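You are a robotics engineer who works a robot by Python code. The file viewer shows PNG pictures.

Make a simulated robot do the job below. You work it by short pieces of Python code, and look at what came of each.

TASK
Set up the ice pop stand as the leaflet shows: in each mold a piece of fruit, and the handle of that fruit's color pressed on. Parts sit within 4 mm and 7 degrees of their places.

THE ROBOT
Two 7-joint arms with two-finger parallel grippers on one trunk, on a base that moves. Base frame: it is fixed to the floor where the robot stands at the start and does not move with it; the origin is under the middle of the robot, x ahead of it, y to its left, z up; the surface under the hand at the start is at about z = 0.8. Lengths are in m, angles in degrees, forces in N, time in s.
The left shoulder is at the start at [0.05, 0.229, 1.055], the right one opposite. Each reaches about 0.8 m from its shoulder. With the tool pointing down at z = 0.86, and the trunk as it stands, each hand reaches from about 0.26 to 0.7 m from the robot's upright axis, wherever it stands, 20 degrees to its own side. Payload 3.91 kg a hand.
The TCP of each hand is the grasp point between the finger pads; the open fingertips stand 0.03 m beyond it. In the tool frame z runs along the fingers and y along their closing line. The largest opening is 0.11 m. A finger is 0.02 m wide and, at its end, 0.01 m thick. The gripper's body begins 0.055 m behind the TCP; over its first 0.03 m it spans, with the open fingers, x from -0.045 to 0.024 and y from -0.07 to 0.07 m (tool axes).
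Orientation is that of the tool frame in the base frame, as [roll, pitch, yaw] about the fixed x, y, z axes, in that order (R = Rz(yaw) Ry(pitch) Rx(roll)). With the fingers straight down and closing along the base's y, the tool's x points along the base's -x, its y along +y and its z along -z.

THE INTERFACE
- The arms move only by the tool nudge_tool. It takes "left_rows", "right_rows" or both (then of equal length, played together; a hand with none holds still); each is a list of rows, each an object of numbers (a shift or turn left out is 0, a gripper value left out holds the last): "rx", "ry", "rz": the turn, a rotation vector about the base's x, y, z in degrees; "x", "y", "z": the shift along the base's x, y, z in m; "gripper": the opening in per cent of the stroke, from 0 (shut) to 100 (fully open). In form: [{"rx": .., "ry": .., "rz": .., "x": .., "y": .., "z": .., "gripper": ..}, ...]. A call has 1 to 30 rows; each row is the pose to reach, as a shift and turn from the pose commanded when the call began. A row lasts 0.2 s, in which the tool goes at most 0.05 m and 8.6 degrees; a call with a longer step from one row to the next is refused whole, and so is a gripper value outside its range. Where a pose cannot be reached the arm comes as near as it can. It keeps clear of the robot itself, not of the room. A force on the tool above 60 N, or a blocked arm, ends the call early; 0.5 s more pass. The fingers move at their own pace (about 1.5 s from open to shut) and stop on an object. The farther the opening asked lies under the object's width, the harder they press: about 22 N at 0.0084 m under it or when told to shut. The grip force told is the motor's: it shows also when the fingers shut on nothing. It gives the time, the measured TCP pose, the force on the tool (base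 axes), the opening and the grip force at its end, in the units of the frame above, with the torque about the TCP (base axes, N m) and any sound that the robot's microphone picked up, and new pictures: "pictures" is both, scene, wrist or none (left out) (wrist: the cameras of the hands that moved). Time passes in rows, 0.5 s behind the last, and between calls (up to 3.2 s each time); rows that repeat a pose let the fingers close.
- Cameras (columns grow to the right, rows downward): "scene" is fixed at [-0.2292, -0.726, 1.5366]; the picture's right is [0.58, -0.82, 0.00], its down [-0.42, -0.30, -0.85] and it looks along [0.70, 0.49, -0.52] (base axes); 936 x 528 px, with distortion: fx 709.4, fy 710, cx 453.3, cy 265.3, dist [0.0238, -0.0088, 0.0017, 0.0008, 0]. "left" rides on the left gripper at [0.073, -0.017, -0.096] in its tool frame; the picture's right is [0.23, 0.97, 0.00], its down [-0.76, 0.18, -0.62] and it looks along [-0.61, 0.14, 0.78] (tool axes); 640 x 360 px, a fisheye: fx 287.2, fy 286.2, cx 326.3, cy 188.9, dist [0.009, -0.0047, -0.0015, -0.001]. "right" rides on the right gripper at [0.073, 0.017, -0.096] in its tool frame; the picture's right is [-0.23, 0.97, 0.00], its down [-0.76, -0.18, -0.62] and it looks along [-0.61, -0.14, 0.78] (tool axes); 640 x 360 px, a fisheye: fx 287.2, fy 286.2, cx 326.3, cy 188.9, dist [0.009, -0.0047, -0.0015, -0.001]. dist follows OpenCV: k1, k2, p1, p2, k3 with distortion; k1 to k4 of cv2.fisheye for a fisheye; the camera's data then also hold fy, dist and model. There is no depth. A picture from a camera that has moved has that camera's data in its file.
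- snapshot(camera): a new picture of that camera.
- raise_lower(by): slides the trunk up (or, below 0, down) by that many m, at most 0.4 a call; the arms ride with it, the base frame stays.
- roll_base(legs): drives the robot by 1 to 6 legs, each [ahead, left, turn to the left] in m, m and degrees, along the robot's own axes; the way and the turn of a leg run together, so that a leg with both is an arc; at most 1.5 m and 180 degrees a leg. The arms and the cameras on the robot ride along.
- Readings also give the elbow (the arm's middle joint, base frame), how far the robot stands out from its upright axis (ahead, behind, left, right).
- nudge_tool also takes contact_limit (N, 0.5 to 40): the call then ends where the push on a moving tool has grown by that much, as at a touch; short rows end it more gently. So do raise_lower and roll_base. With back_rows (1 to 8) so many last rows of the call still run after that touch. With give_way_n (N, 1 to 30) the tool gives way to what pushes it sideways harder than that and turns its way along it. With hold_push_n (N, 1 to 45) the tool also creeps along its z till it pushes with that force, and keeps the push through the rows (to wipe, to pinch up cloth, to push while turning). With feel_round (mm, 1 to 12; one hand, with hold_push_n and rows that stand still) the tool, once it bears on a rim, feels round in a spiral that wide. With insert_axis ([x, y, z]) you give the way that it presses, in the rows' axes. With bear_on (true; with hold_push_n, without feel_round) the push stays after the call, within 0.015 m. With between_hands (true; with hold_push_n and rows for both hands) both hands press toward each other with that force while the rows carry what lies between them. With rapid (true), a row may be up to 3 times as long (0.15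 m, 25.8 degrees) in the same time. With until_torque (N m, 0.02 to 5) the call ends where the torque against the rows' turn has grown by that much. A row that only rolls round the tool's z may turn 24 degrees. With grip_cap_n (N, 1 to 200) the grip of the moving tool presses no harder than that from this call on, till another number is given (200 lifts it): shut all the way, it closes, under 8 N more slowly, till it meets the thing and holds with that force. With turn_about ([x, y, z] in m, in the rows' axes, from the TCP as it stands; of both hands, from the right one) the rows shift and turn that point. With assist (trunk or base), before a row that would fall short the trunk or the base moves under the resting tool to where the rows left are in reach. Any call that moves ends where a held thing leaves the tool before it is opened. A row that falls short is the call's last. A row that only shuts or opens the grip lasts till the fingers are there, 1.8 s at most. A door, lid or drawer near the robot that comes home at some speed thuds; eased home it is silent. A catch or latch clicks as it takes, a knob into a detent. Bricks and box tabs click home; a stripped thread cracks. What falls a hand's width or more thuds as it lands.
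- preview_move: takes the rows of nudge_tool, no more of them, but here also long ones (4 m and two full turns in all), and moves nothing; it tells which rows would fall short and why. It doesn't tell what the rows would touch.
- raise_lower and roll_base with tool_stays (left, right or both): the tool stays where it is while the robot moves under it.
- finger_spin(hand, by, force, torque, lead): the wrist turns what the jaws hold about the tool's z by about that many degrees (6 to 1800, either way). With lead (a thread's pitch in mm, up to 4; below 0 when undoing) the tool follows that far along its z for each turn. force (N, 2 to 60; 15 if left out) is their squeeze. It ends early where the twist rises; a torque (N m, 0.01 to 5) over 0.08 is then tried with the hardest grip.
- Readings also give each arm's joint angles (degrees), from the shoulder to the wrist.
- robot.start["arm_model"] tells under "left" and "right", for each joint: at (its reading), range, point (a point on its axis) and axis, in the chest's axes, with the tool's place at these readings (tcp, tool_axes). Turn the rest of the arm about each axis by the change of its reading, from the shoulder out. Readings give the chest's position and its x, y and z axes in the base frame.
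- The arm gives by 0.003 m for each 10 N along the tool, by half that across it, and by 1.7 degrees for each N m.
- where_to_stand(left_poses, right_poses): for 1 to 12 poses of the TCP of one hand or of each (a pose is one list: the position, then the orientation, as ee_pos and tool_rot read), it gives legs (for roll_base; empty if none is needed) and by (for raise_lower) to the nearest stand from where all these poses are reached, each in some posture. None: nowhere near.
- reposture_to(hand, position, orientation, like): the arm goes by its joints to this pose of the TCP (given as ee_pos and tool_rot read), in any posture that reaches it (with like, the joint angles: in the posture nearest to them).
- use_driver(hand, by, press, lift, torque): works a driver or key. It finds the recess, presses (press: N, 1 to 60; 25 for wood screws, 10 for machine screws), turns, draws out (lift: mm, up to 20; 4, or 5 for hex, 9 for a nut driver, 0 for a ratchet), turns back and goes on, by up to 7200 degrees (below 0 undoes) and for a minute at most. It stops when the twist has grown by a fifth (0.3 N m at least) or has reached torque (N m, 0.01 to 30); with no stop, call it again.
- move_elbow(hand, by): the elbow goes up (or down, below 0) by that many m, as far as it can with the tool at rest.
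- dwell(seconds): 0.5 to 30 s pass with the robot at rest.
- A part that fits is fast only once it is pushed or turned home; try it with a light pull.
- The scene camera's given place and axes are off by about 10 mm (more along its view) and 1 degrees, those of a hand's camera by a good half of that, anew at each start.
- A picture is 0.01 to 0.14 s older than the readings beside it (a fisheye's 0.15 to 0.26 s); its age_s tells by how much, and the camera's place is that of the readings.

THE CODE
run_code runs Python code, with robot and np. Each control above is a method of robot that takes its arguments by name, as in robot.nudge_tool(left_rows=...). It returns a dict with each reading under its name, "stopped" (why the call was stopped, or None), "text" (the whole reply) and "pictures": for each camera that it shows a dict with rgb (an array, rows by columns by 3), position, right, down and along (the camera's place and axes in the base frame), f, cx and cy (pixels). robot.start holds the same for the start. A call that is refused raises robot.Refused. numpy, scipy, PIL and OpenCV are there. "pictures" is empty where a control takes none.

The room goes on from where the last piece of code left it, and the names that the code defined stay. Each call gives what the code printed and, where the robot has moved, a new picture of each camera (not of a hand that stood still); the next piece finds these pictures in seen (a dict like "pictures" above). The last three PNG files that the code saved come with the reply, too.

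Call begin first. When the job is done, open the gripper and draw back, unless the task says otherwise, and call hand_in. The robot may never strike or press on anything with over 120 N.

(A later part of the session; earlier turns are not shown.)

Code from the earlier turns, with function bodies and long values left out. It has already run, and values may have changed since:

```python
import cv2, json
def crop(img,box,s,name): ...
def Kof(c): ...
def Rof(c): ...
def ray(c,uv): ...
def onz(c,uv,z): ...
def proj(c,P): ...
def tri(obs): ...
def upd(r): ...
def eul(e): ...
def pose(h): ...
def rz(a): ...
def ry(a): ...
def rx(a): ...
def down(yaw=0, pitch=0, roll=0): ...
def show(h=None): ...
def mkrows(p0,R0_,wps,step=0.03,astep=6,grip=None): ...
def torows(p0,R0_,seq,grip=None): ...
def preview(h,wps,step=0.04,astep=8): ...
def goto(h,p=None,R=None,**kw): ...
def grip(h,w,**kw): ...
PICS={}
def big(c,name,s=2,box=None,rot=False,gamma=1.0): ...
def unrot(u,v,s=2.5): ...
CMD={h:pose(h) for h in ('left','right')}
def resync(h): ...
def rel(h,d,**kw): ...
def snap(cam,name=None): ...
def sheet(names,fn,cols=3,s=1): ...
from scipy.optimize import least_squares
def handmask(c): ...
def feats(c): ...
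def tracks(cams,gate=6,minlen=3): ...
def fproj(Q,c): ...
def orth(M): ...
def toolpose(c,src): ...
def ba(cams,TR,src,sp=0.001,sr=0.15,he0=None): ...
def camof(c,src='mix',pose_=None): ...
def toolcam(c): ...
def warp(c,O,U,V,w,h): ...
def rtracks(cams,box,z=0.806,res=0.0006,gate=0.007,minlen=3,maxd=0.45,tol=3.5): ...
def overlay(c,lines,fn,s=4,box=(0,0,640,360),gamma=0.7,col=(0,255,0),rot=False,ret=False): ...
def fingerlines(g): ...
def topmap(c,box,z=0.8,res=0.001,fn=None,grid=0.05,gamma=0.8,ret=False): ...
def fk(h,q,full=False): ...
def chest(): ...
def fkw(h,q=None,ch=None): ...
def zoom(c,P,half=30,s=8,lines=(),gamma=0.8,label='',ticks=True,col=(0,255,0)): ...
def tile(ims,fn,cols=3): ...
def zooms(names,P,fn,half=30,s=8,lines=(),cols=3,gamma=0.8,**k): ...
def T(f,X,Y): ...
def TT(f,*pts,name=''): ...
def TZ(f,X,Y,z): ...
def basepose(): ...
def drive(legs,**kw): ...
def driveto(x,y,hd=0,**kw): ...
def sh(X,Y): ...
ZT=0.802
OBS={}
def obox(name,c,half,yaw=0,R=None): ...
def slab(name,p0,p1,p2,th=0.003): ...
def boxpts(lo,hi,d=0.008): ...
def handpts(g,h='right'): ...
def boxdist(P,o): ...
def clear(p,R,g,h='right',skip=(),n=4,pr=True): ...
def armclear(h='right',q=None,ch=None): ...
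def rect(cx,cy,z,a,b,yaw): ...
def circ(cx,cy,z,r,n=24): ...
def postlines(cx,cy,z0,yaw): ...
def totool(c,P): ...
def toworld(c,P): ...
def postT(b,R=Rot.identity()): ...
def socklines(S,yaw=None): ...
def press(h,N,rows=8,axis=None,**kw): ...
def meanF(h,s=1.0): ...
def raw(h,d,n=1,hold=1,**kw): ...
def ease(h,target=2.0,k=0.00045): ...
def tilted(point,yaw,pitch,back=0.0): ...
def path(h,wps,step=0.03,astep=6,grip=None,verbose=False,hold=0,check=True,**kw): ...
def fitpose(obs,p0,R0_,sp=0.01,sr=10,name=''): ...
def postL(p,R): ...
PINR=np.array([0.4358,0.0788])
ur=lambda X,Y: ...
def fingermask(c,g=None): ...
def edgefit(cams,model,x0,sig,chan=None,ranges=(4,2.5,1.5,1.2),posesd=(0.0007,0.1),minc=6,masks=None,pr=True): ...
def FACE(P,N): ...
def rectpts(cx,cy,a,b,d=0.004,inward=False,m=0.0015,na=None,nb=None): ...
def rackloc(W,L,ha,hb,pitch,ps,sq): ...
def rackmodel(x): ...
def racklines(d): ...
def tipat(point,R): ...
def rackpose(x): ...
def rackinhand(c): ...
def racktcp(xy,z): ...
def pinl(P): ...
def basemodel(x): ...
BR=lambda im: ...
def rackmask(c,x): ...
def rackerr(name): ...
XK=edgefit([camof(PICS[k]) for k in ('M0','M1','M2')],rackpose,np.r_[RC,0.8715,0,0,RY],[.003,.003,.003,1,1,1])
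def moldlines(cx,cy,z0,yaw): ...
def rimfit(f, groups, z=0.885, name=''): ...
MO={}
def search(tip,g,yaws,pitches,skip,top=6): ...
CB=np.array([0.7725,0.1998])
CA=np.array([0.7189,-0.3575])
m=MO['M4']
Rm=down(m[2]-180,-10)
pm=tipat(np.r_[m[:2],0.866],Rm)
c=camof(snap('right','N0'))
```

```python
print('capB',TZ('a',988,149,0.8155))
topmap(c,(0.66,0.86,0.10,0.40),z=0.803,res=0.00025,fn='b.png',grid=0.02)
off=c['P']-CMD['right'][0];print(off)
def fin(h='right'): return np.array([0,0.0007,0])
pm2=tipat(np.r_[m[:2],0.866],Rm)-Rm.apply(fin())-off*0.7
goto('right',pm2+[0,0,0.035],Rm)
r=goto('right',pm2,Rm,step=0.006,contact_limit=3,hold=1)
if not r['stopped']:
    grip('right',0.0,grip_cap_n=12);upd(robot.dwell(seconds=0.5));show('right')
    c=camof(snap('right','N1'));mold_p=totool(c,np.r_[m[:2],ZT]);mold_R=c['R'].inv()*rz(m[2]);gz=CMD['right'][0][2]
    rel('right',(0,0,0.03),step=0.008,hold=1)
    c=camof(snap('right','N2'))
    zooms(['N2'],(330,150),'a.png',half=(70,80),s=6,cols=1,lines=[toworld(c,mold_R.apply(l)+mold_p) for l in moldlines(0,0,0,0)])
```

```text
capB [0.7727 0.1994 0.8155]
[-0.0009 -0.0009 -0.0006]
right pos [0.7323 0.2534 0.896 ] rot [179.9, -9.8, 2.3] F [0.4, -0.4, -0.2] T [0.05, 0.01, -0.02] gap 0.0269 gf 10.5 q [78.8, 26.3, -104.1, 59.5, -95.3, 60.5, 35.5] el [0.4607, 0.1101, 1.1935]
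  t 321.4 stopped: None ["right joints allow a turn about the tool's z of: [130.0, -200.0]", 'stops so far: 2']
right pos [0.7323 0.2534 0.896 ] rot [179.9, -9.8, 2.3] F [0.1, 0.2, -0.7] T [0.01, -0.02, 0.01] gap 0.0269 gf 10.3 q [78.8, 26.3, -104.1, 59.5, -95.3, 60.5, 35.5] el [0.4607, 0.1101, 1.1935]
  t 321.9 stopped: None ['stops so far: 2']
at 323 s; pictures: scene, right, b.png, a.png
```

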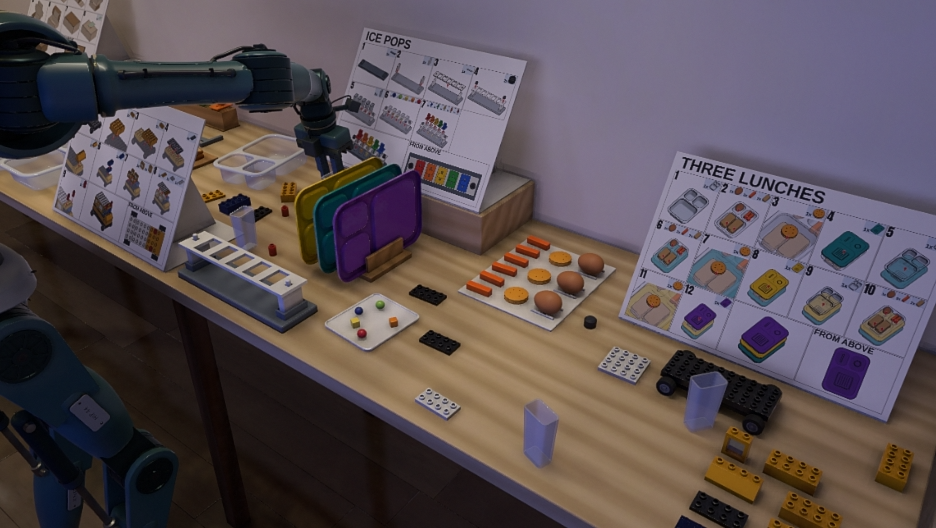

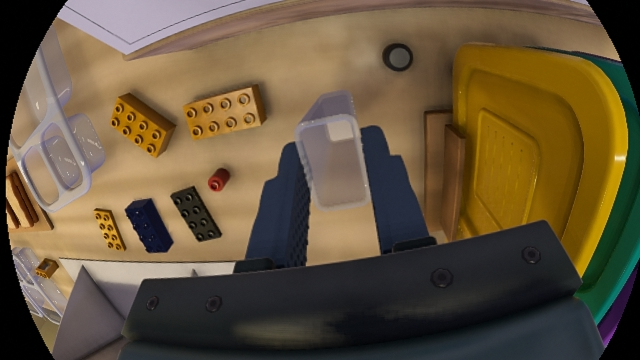

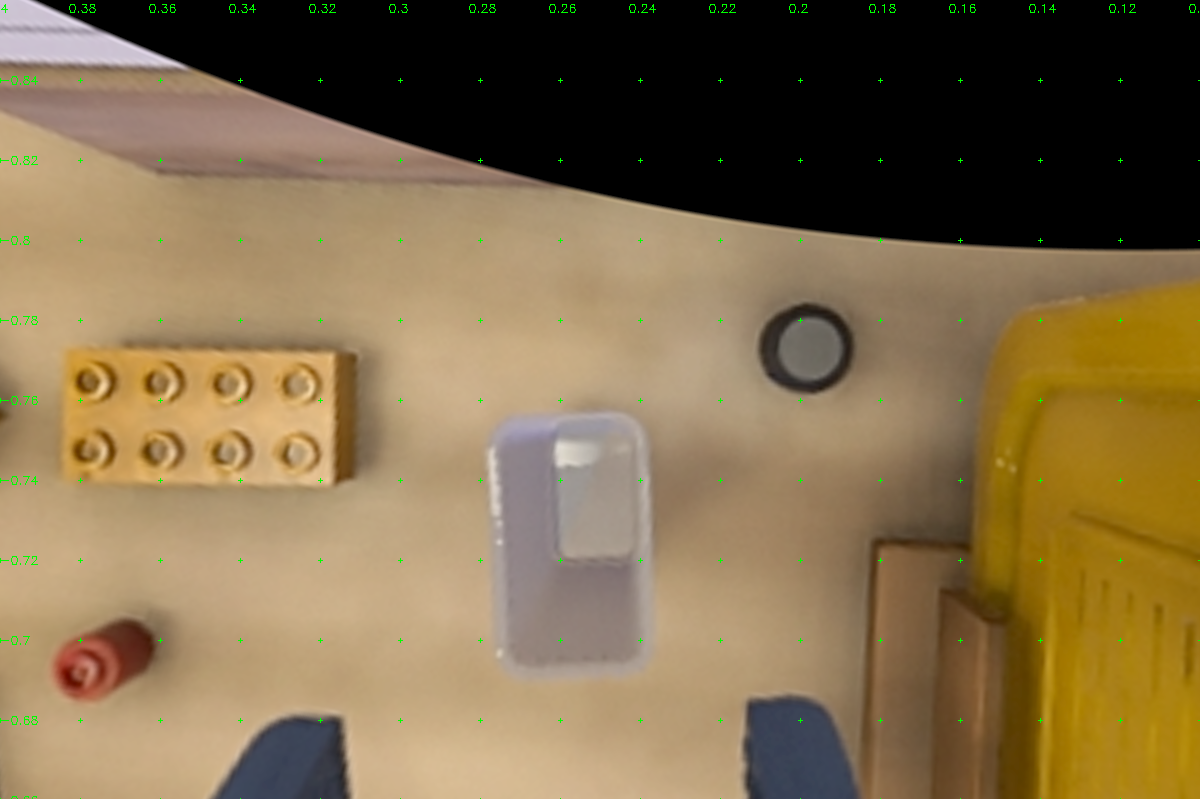

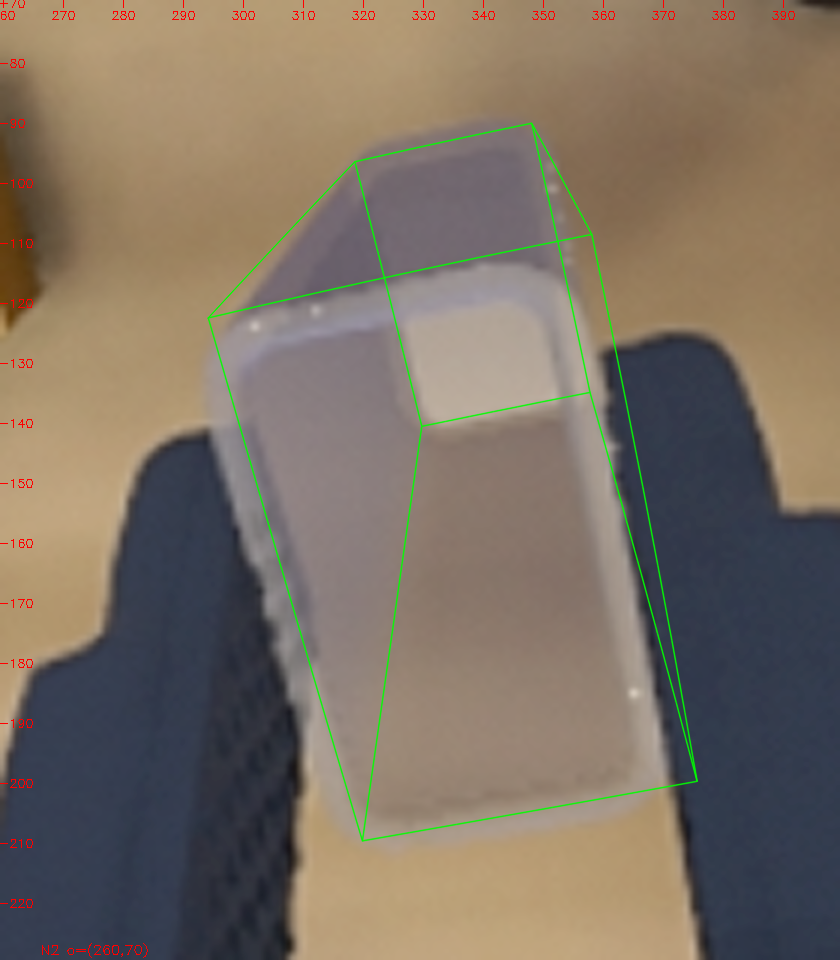

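```python
del OBS['M4']
path('right',[((0.715,0.255,1.0),None),((0.68,0.25,1.13),None),((0.58,0.22,1.13),None)],step=0.02)
driveto(0.07,0.45,0);driveto(0.07,-0.05,0);driveto(0.15,-0.05,0)
PK=np.array([0.54,-0.30])
Rp=rz(0)*mold_R.inv();pp=np.r_[PK,ZT]-Rp.apply(mold_p)
clear(pp,Rp,0.05)
goto('right',pp+[0,0,0.03],Rp,step=0.02,hold=2)
c=camof(snap('right','N3'));show('right')
zooms(['N3'],(330,150),'a.png',half=(70,80),s=5,cols=1,lines=[toworld(c,mold_R.apply(l)+mold_p) for l in moldlines(0,0,0,0)])
```

```text
base [0.0702 0.4487 0.1   ] out [0.531, 0.295, 0.691, 0.539] chest [0.0673, 0.4499, 1.2524] stopped None ['stops so far: 2']
base [ 0.0695 -0.0374  0.2   ] out [0.53, 0.295, 0.69, 0.54] chest [0.0651, -0.0362, 1.2527] stopped None ['stops so far: 2']
base [ 0.1452 -0.0526 -0.2   ] out [0.531, 0.295, 0.69, 0.54] chest [0.146, -0.0499, 1.2533] stopped None ['stops so far: 2']
clear mm [(63, 'finger', 'table'), (100, 'housing', 'M1'), (114, 'palm', 'M1'), (127, 'finger', 'M1')]
right pos [ 0.5364 -0.2973  0.9261] rot [179.9, -9.9, 0.3] F [-0.1, 0.2, -1.0] T [-0.01, 0.01, 0.0] gap 0.0269 gf 9.9 q [87.7, 59.6, -115.3, 120.5, -115.6, 63.5, 68.1] el [0.3676, -0.5351, 1.2353]
  t 337.5 stopped: None ["right joints allow a turn about the tool's z of: [110.0, -250.0]", 'stops so far: 2']
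at 337 s; pictures: scene, right, left, a.png
```

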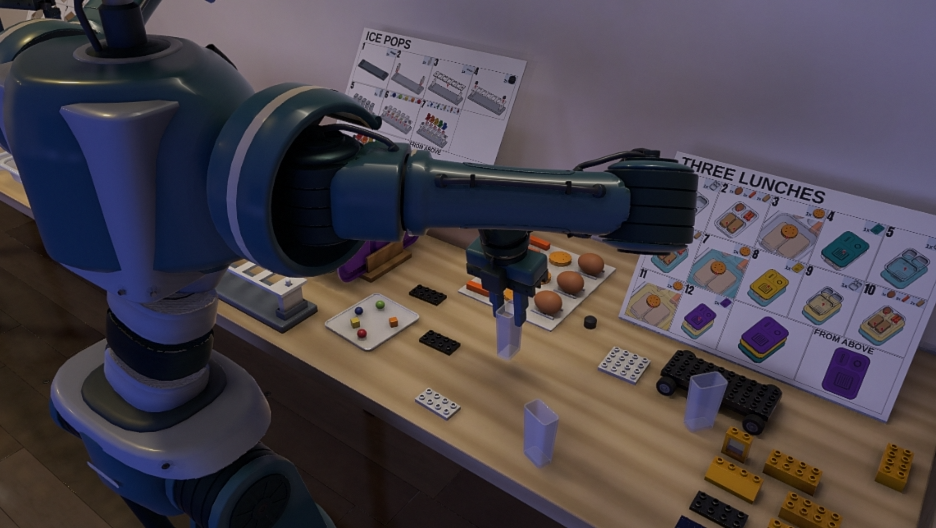

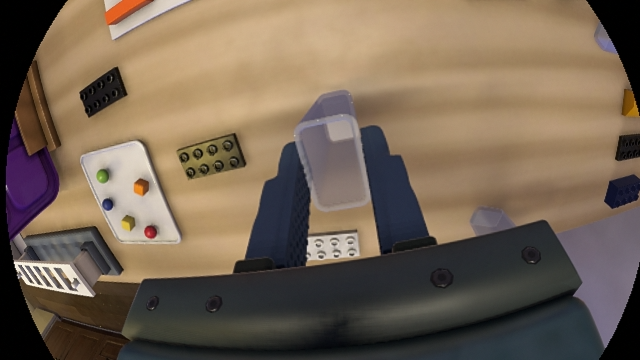

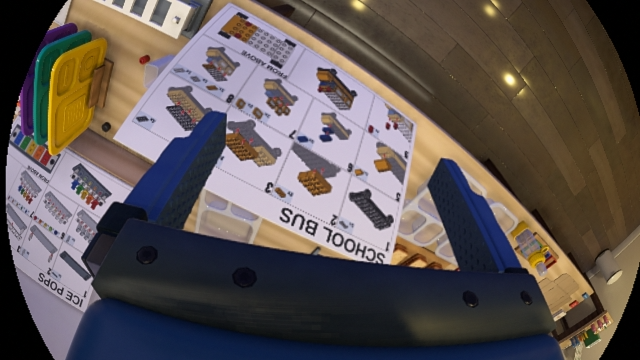

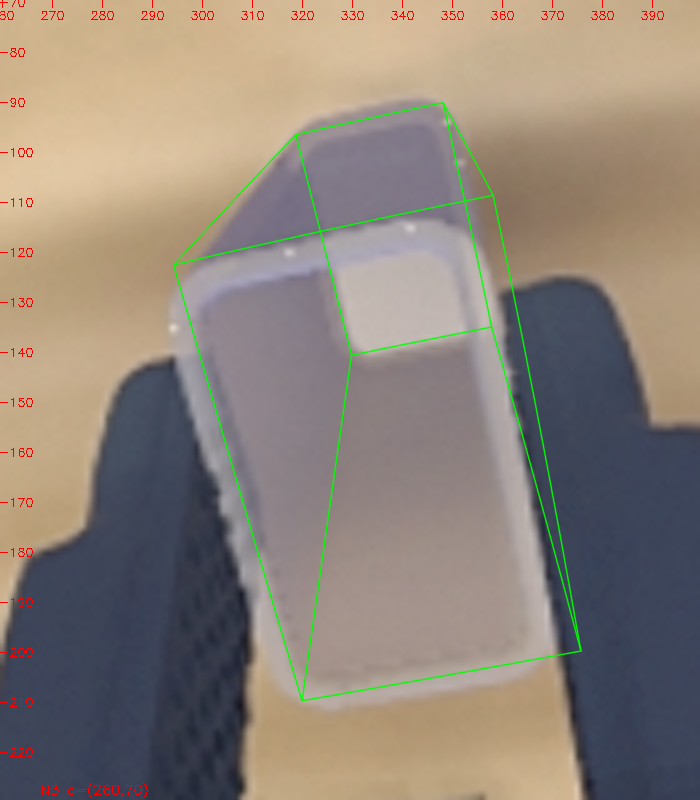

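```python
rel('right',(0,0,-0.024),step=0.006)
r=rel('right',(0,0,-0.012),step=0.001,contact_limit=2.0,verbose=True)
meanF('right')
grip('right',0.048)
rel('right',(0,0,0.06),step=0.012,hold=2)
c=camof(snap('right','N4'))
zooms(['N4'],np.r_[PK,0.86],'a.png',half=(70,70),s=6,cols=1,lines=moldlines(*PK,ZT,0))
obox('M4',(*PK,0.8435),(0.0225,0.014,0.0415),0)
obox('eggs',(0.77,-0.275,0.825),(0.09,0.03,0.025),-2)
search(np.r_[CA,0.805],0.04,range(-180,180,15),range(-10,11,5),['table'],8)
```

```text
right pos [ 0.5355 -0.2991  0.896 ] rot [179.9, -9.9, 0.3] F [0.0, -0.6, 0.4] T [-0.02, 0.01, 0.03] gap 0.0268 gf 10.1 q [83.5, 58.1, -116.0, 117.7, -119.4, 60.5, 69.2] el [0.3722, -0.5282, 1.2206]
  t 340.9 stopped: stopped in row 8 (right hand): the force on the tool changed by as much as was asked; the commanded pose now lies on the row's line, as far along as the tool got ["right joints allow a turn about the tool's z of: [110.0, -250.0]", 'stops so far: 2', "stopped in row 8 (right hand): the force on the tool changed by as much as was asked; the commanded pose now lies on the row's line, as far along as the tool got"]
  err mm [-0.4  1.3 -6. ] deg 0.37
meanF [0.02 0.11 0.32] pos [0.5355, -0.2991, 0.896]
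right pos [ 0.5355 -0.2991  0.8959] rot [179.9, -9.9, 0.1] F [0.3, 0.1, 0.1] T [0.0, 0.03, -0.03] gap 0.0482 gf 0.0 q [83.5, 58.1, -115.9, 117.7, -119.4, 60.6, 69.4] el [0.3701, -0.5355, 1.2178]
  t 342.6 stopped: None ["right joints allow a turn about the tool's z of: [110.0, -250.0]", 'stops so far: 2']
[((33, 'finger', 'lunchleaf'), 105, 0), ((31, 'housing', 'lunchleaf'), 105, 5), ((30, 'finger', 'eggs'), 105, -5), ((29, 'housing', 'lunchleaf'), -75, 5), ((28, 'finger', 'eggs'), 120, 5), ((27, 'finger', 'eggs'), -60, 0), ((27, 'finger', 'eggs'), 120, 0), ((26, 'finger', 'lunchleaf'), -90, -5)]
at 344 s; pictures: scene, right, a.png
```

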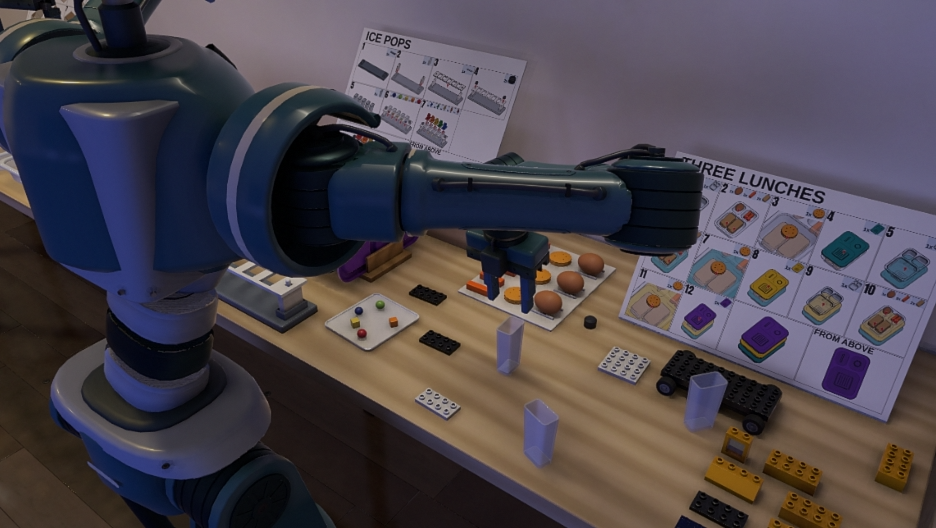

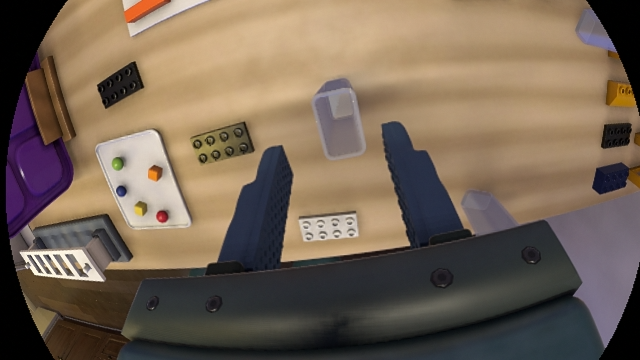

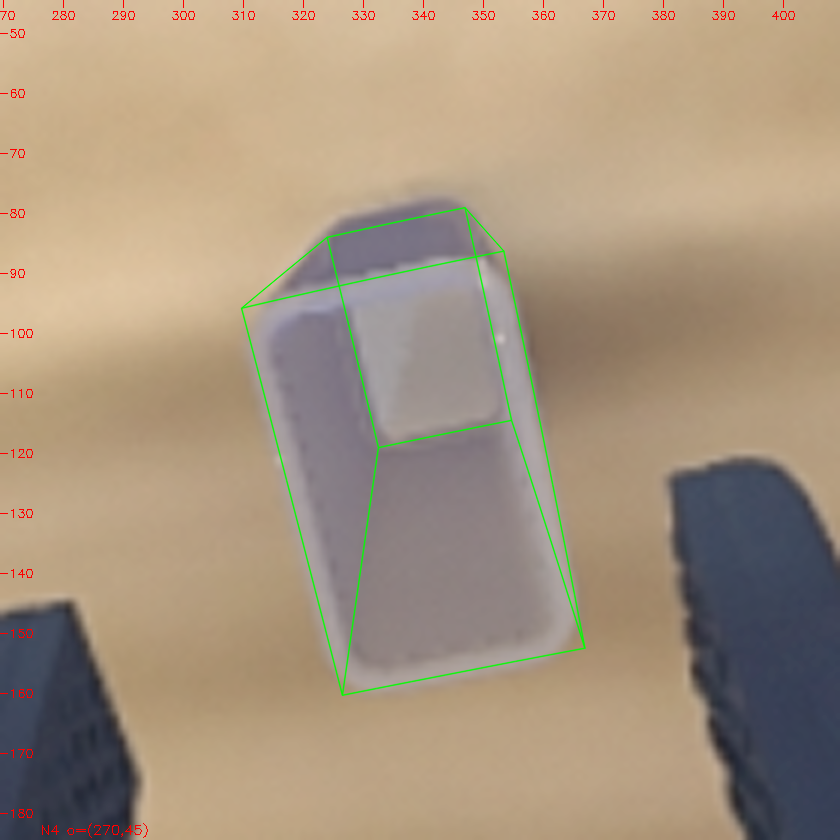

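```python
MO['M4']=np.array([0.54,-0.30,0.0])
Rc=down(-60,0);pc=tipat(np.r_[CA,0.8045],Rc)
path('right',[((0.56,-0.31,1.02),down(-150,-5)),((0.66,-0.34,1.0),down(-80,0)),(pc+[0,0,0.07],Rc)],grip=38/1.1,hold=2);snap('right','O0')
goto('right',pc+[0,0,0.025],Rc,step=0.012,hold=2);c=camof(snap('right','O1'));show('right');armclear()
def capl(x,y,z0): return [circ(x,y,z0,0.0098),circ(x,y,z0+0.0115,0.0098),circ(x,y,z0+0.014,0.0075)]
zooms(['O0','O1'],np.r_[CA,0.81],'a.png',half=28,s=12,cols=2,lines=capl(*CA,ZT))
```

```text
right pos [ 0.7177 -0.356   0.8591] rot [179.9, 0.3, 119.8] F [-0.2, 0.0, -1.2] T [-0.05, -0.01, 0.03] gap 0.0381 gf 0.0 q [77.5, 33.1, -108.2, 53.5, -83.8, 63.5, -99.1] el [0.4586, -0.4314, 1.179]
  t 350.5 stopped: None ["right joints allow a turn about the tool's z of: [270.0, -70.0]", 'stops so far: 2']
arm clear right [(111, 'fore', 'lunchleaf'), (150, 'fore', 'eggs'), (168, 'fore', 'M4')]
at 350 s; pictures: scene, right, a.png
```

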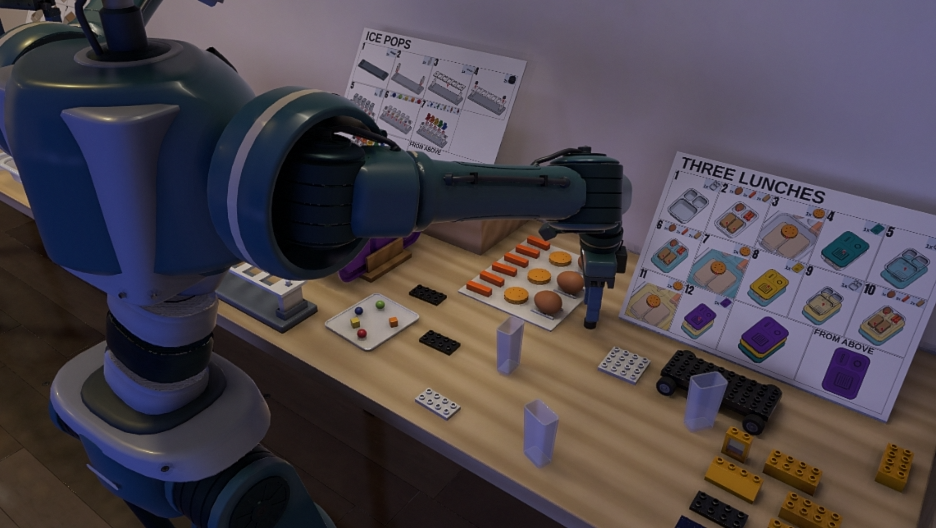

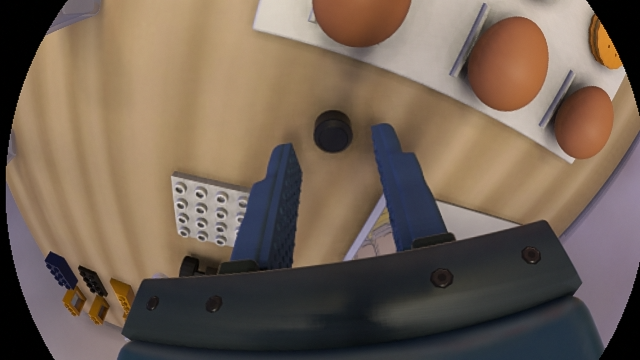

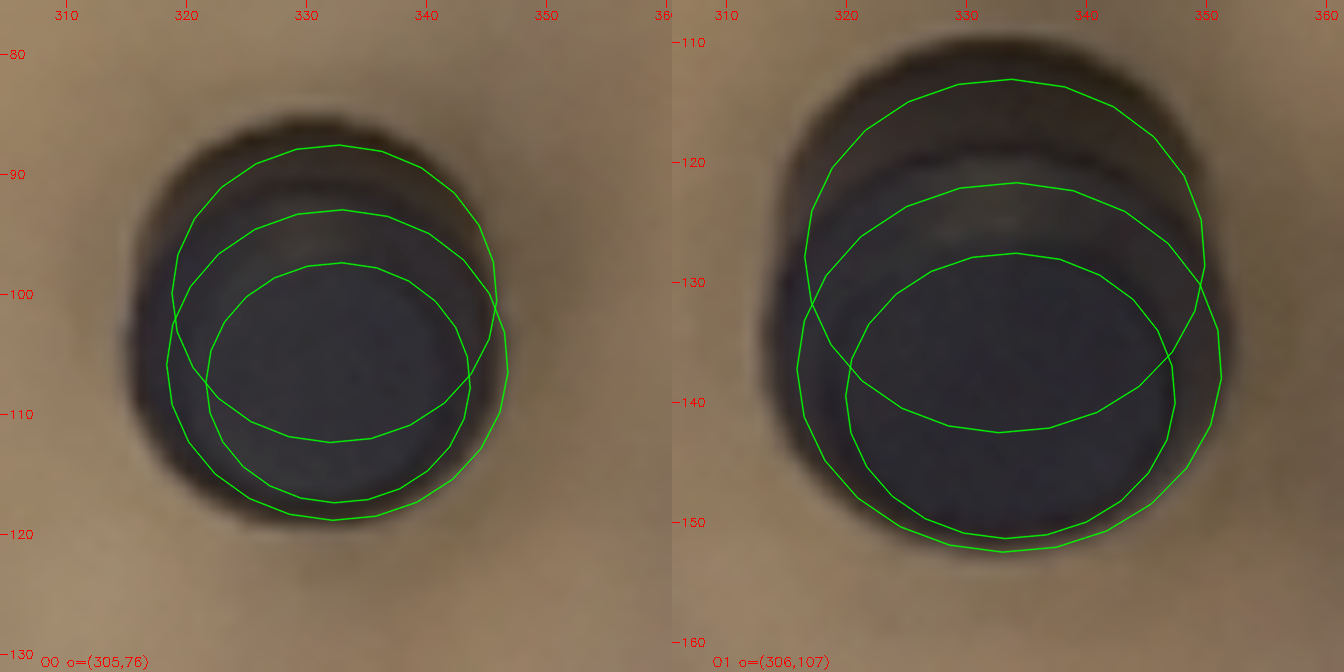

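```python
def blobcontour(c,u0,half,score,s=6,frac=0.5):
    x0,y0=int(round(u0[0]))-half,int(round(u0[1]))-half
    pad=cv2.copyMakeBorder(c['rgb'],half,half,half,half,cv2.BORDER_REPLICATE)
    im=cv2.resize(pad[y0+half:y0+3*half,x0+half:x0+3*half].astype(np.float32),None,fx=s,fy=s,interpolation=cv2.INTER_CUBIC)
    g=score(im);ci=half*s
    inside=np.median(g[ci-2*s:ci+2*s,ci-2*s:ci+2*s]);outside=np.median(np.r_[g[0],g[-1],g[:,0],g[:,-1]])
    m=((g-outside)/(inside-outside)>frac).astype(np.uint8)
    n_,lab=cv2.connectedComponents(m);k=np.bincount(lab[ci-2*s:ci+2*s,ci-2*s:ci+2*s].ravel());k[0]=0;k=k.argmax()
    ct=max(cv2.findContours((lab==k).astype(np.uint8),cv2.RETR_EXTERNAL,cv2.CHAIN_APPROX_NONE)[0],key=len)[:,0,:]
    return (ct+0.5)/s-0.5+[x0,y0]
DIRS=np.c_[np.cos(np.linspace(0,2*np.pi,48,endpoint=False)),np.sin(np.linspace(0,2*np.pi,48,endpoint=False))]
def silfit(cams,cts,model,x0,sig,posesd=0.0007):
    x0=np.array(x0,float);sig=np.array(sig,float);k=len(x0);H=[(ct@DIRS.T).max(0)+0.08 for ct in cts]
    def f(z):
        P=model(x0+z[:k]*sig)
        e=np.concatenate([(proj(c,P+z[k+3*i:k+3*i+3]*posesd)@DIRS.T).max(0)-h for i,(c,h) in enumerate(zip(cams,H))])/0.6
        return np.r_[e/np.sqrt(np.sqrt(1+(e*2)**2)),z]
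    s=least_squares(f,np.zeros(k+3*len(cams)));x=x0+s.x[:k]*sig
    print('sil',x,'med px',round(np.median(np.abs(s.fun[:48*len(cams)]))*0.6,2));return x
def capmodel(x): return np.vstack([circ(x[0],x[1],x[2],x[3],48),circ(x[0],x[1],x[2]+x[5],x[4],48),circ(x[0],x[1],x[2]+x[6],x[7],48)])
dark=lambda im:-im.mean(2)
cs=[camof(PICS[k]) for k in ('O0','O1','C16','C20','C11','B0','C8')]
cts=[blobcontour(c_,proj(c_,np.r_[CA,0.808]),int(0.016/np.linalg.norm(c_['position']-np.r_[CA,0.8])*287)+2,dark) for c_ in cs]
XC=silfit(cs,cts,capmodel,[*CA,ZT,0.0105,0.011,0.0105,0.014,0.008],[.003,.003,.001,.001,.001,.002,.002,.002])
xc=silfit(cs[1:2],cts[1:2],capmodel,XC,[.003,.003]+[1e-6]*6,posesd=1e-7)
off=c['P']-CMD['right'][0];print(off)
pc2=tipat(np.r_[xc[:2],XC[2]+0.003],Rc)-Rc.apply(fin())-off
r=goto('right',pc2,Rc,step=0.004,contact_limit=3,hold=2,verbose=True)
c=camof(snap('right','O2'))
ct=blobcontour(c,proj(c,np.r_[xc[:2],0.808]),27,dark)
xc=silfit([c],[ct],capmodel,XC,[.003,.003,.002]+[1e-6]*5,posesd=1e-7);print('cap bottom in tool',totool(c,xc[:3]))
```

```text
sil [ 0.7181 -0.3573  0.8002  0.0113  0.0114  0.0119  0.0145  0.0094] med px 0.09
sil [ 0.7186 -0.3572  0.8002  0.0113  0.0114  0.0119  0.0145  0.0094] med px 0.09
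[-0.001   0.002  -0.0006]
right pos [ 0.7181 -0.3593  0.8342] rot [179.9, 0.3, 119.8] F [-0.6, 0.2, 0.5] T [-0.03, -0.01, -0.02] gap 0.0381 gf 0.0 q [74.1, 30.8, -107.7, 48.3, -83.3, 61.5, -101.8] el [0.4606, -0.4221, 1.1636]
  t 352.4 stopped: None ["right joints allow a turn about the tool's z of: [280.0, -70.0]", 'stops so far: 2']
  err mm [ 1.  -0.3 -0.4] deg 0.37
sil [ 0.7185 -0.3581  0.7999  0.0113  0.0114  0.0119  0.0145  0.0094] med px 0.2
cap bottom in tool [0.0008 0.0008 0.0342]
at 352 s; pictures: scene, right
```

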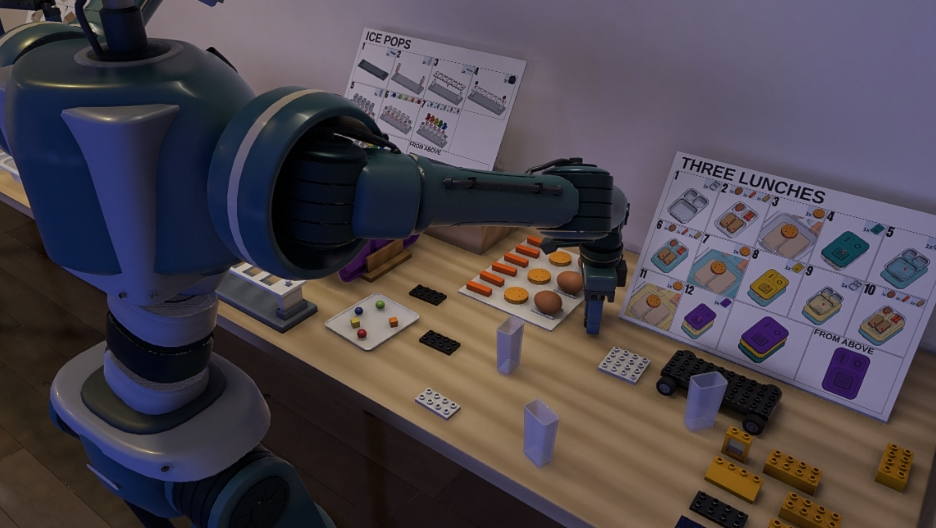

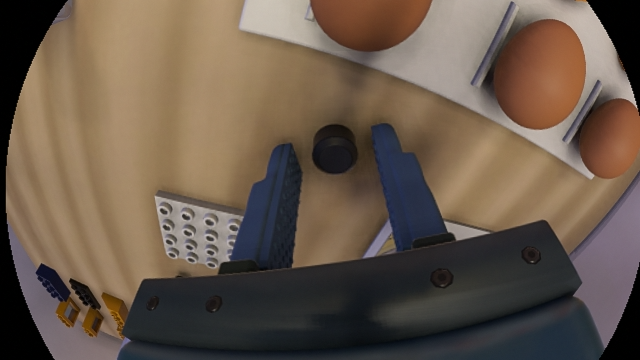

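```python
cap_p=totool(c,xc[:3]);cap_R=c['R'].inv()
grip('right',0.0,grip_cap_n=200)
rel('right',(0,0,0.04),step=0.01,hold=2)
c=camof(snap('right','O3'))
def capl(x,y,z0): return [circ(x,y,z0,XC[3]),circ(x,y,z0+XC[5],XC[4]),circ(x,y,z0+XC[6],0.008)]
zooms(['O2','O3'],(335,148),'a.png',half=36,s=10,cols=2,gamma=0.5)
zooms([toolcam(PICS['O3'])],(335,148),'b.png',half=36,s=10,cols=1,gamma=0.5,lines=[cap_R.apply(l)+cap_p for l in capl(0,0,0)])
```

```text
right pos [ 0.7181 -0.3592  0.8344] rot [179.9, 0.3, 119.8] F [0.4, 0.4, 0.7] T [0.04, 0.03, 0.02] gap 0.0201 gf 22.6 q [74.1, 30.8, -107.7, 48.3, -83.3, 61.5, -101.8] el [0.4606, -0.4221, 1.1636]
  t 353.4 stopped: None ["right joints allow a turn about the tool's z of: [280.0, -70.0]", 'stops so far: 2']
at 355 s; pictures: scene, right, a.png, b.png
```

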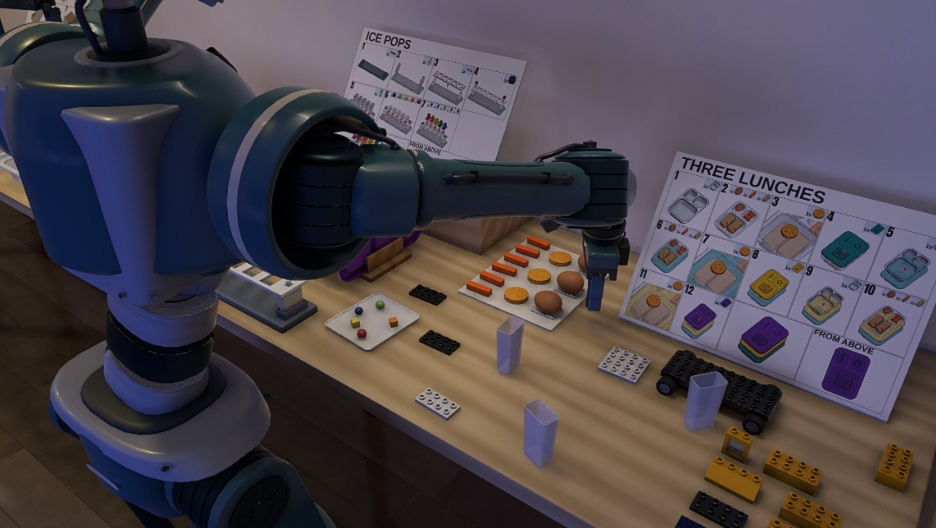

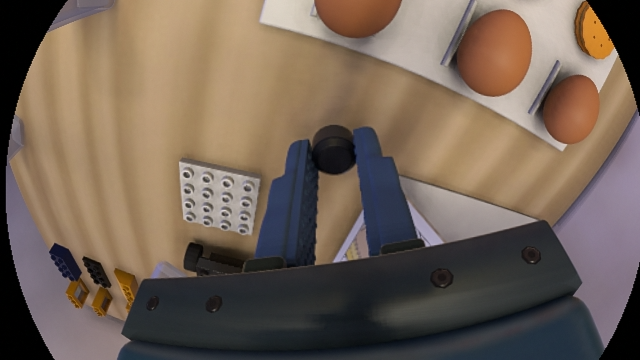

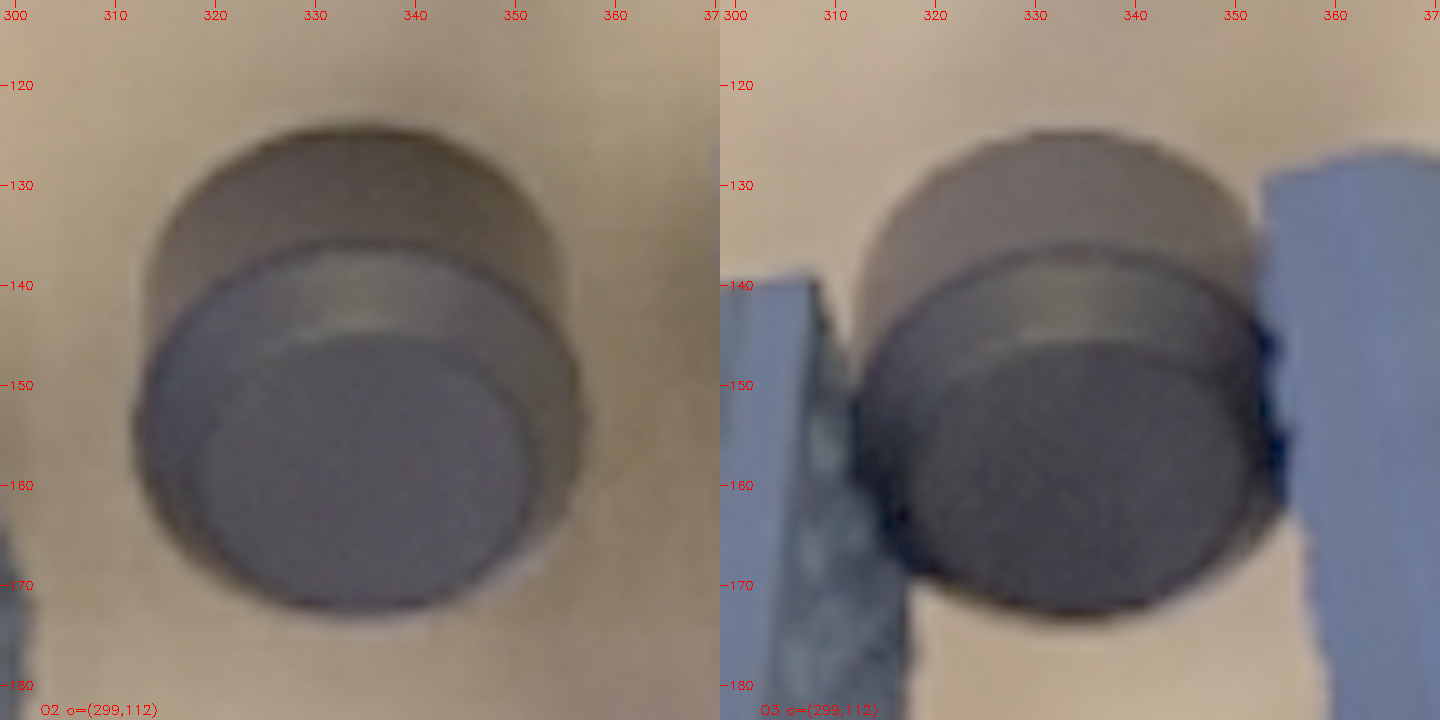

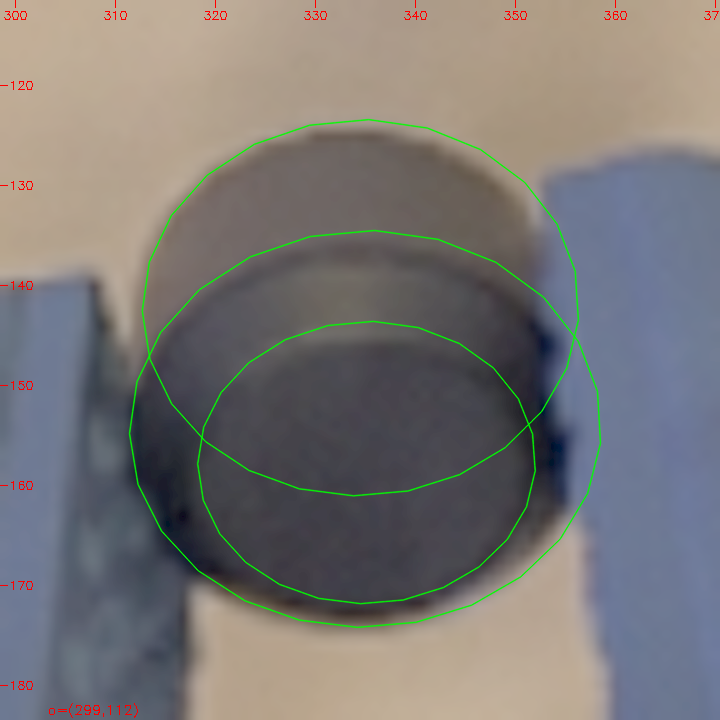

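```python
cap_p=np.array([0.0007,0.0003,0.0335])
path('right',[((0.70,-0.35,0.98),None),((0.57,-0.30,1.08),down(-30))])
driveto(0.04,-0.05,0);driveto(0.04,0.28,0)
Rc=down(-2)*rz(0)
Rc=rz(-2+60)*cap_R.inv()
def captcp(xy,z): return np.r_[xy,z]-Rc.apply(cap_p)
clear(captcp(PINR,0.8714),Rc,0.035,skip=['postR'])
goto('right',captcp(PINR,0.96),Rc);goto('right',captcp(PINR,0.915),Rc,step=0.012,hold=3)
c=camof(snap('right','O4'));show('right')
xr=edgefit([c],rackpose,XK,[.003,.003,.003,.1,.1,1],posesd=(1e-6,1e-4))
zooms(['O4'],np.r_[PINR,0.885],'a.png',half=(50,60),s=8,cols=1,lines=pinl(PINR))
```

```text
base [ 0.0441 -0.0514  0.1   ] out [0.472, 0.295, 0.69, 0.546] chest [0.0405, -0.0464, 1.2518] stopped None ['stops so far: 2']
base [ 0.0413  0.2818 -0.    ] out [0.472, 0.295, 0.69, 0.547] chest [0.0368, 0.2821, 1.2508] stopped None ['stops so far: 2']
clear mm [(4, 'finger', 'rack'), (68, 'housing', 'lidP'), (68, 'housing', 'lids'), (68, 'palm', 'lidP')]
right pos [0.437  0.0781 0.9485] rot [-179.9, 0.4, 177.8] F [0.3, 0.6, 0.5] T [0.02, 0.0, -0.01] gap 0.0201 gf 21.8 q [87.9, 50.2, -109.2, 113.9, -100.4, 71.6, -112.1] el [0.2998, -0.1729, 1.239]
  t 365.9 stopped: None ["right joints allow a turn about the tool's z of: [290.0, -60.0]", 'stops so far: 2']
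n [201] med px 0.104 x [ 0.44    0.2056  0.8716 -0.0274 -0.1311 -1.8003]
at 366 s; pictures: scene, right, left, a.png
```

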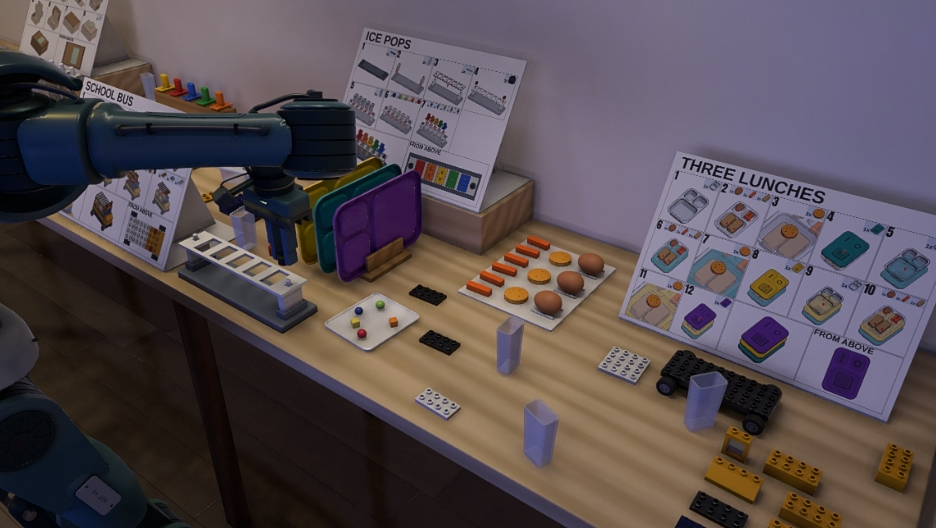

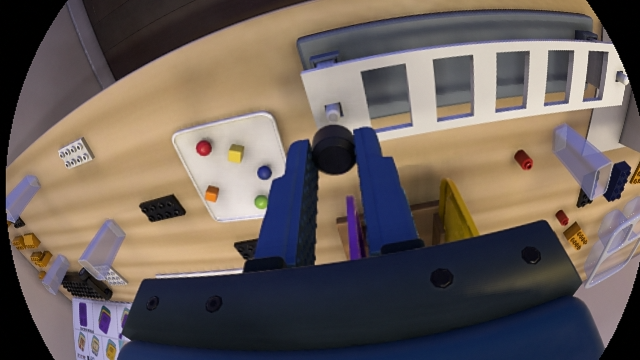

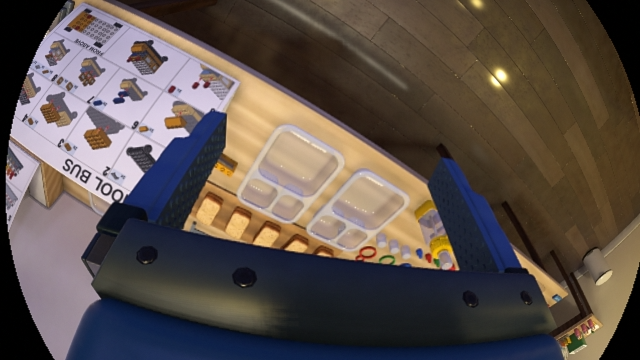

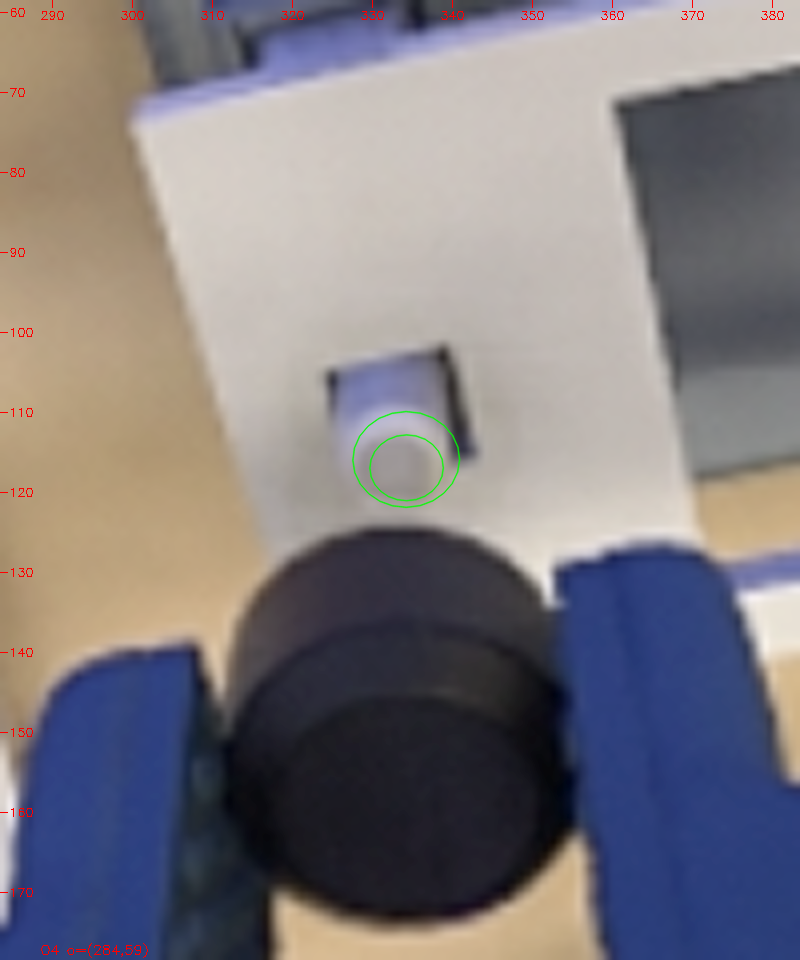

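```python
def rackfit(c,x0=None,pr=False,masks=None):
    return edgefit([c],rackpose,XK if x0 is None else x0,[.003,.003,.003,.05,.05,1],posesd=(1e-6,1e-4),pr=pr,masks=masks)
def torack(x,P): return eul(x[3:6]).inv().apply(np.array(P)-x[:3])
def fromrack(x,P): return eul(x[3:6]).apply(np.array(P))+x[:3]
pinw=TZ('a',397,466,xr[2]+0.0106);pin_r=torack(xr,pinw);print(pinw,pin_r)
def servo(target_r,held_t,name,n=3,tol=0.0004,maskf=None):
    for i in range(n+1):
        c=camof(snap('right',name));x=rackfit(c,masks=[maskf(c)] if maskf else None)
        d=fromrack(x,target_r)-toworld(c,held_t);print('need mm',(d*1000).round(2),'rack',x.round(4))
        if (np.abs(d[:2]).max()<tol and abs(d[2])<0.001) or i==n: return c,x,d
        rel('right',d,step=0.008,hold=3)
c,x,d=servo(pin_r+[0,0,0.003],cap_p,'O5')
```

```text
[0.4356 0.0781 0.8822] [-0.0004 -0.1275  0.0105]
need mm [ -0.03   0.19 -30.18] rack [ 0.44    0.2056  0.8716 -0.0134 -0.1484 -1.7904]
need mm [ 0.11  0.12 -0.86] rack [ 0.4409  0.2059  0.872  -0.0016 -0.148  -1.8521]
at 367 s; pictures: scene, right
```

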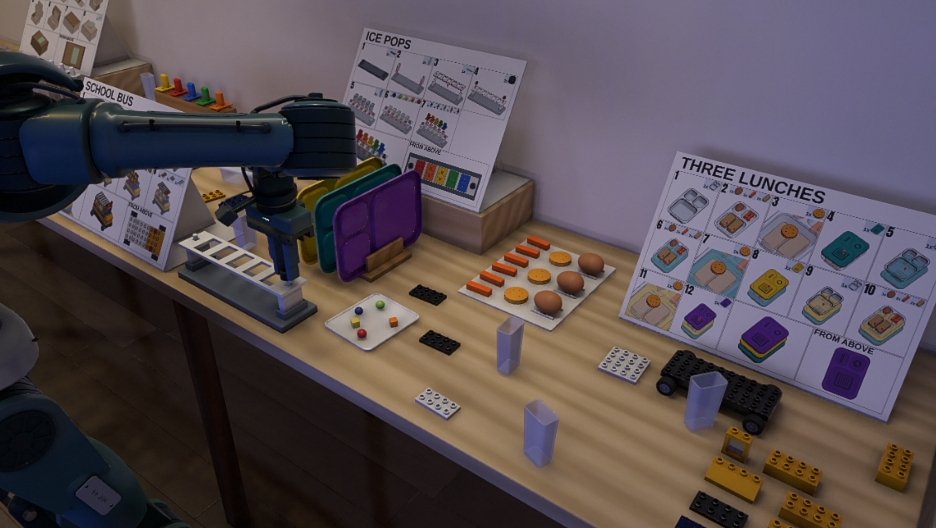

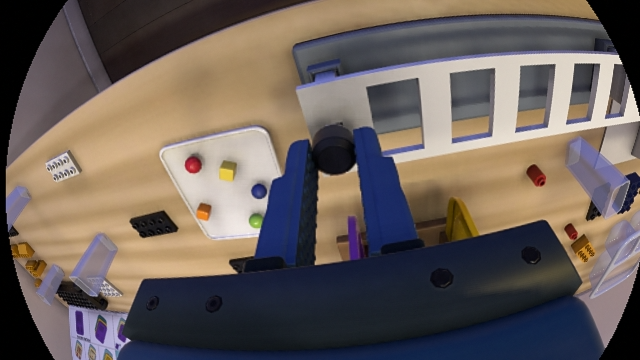

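```python
def where(name,held_t):
    c=camof(snap('right',name));x=rackfit(c);q=torack(x,toworld(c,held_t));print('in rack mm',(q*1000).round(2),'rack',x.round(4));return c,x,q
r=rel('right',(0,0,-0.017),step=0.001,contact_limit=4,hold=1,verbose=True)
c,x,q=where('O6',cap_p)
zooms([toolcam(PICS['O6'])],(335,148),'b.png',half=45,s=8,cols=1,gamma=0.6,lines=[cap_R.apply(l)+cap_p for l in capl(0,0,0)][2:])
```

```text
right pos [0.4375 0.0779 0.9047] rot [-179.9, 0.4, 177.8] F [0.4, -0.5, 0.2] T [-0.07, 0.01, -0.03] gap 0.0201 gf 22.1 q [85.1, 47.2, -114.2, 109.9, -104.0, 65.2, -111.2] el [0.3111, -0.1601, 1.227]
  t 371.5 stopped: stopped in row 18 (right hand): the force on the tool changed by as much as was asked; the commanded pose now lies on the row's line, as far along as the tool got ["right joints allow a turn about the tool's z of: [290.0, -60.0]", 'heard: snap', 'stops so far: 2', "stopped in row 18 (right hand): the force on the tool changed by as much as was asked; the commanded pose now lies on the row's line, as far along as the tool got"]
  err mm [-1.2  0.7 -3.4] deg 0.17
in rack mm [   0.8  -127.11   -0.88] rack [ 0.4403  0.2058  0.8722 -0.0017 -0.1411 -1.945 ]
at 372 s; pictures: scene, right, b.png
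```

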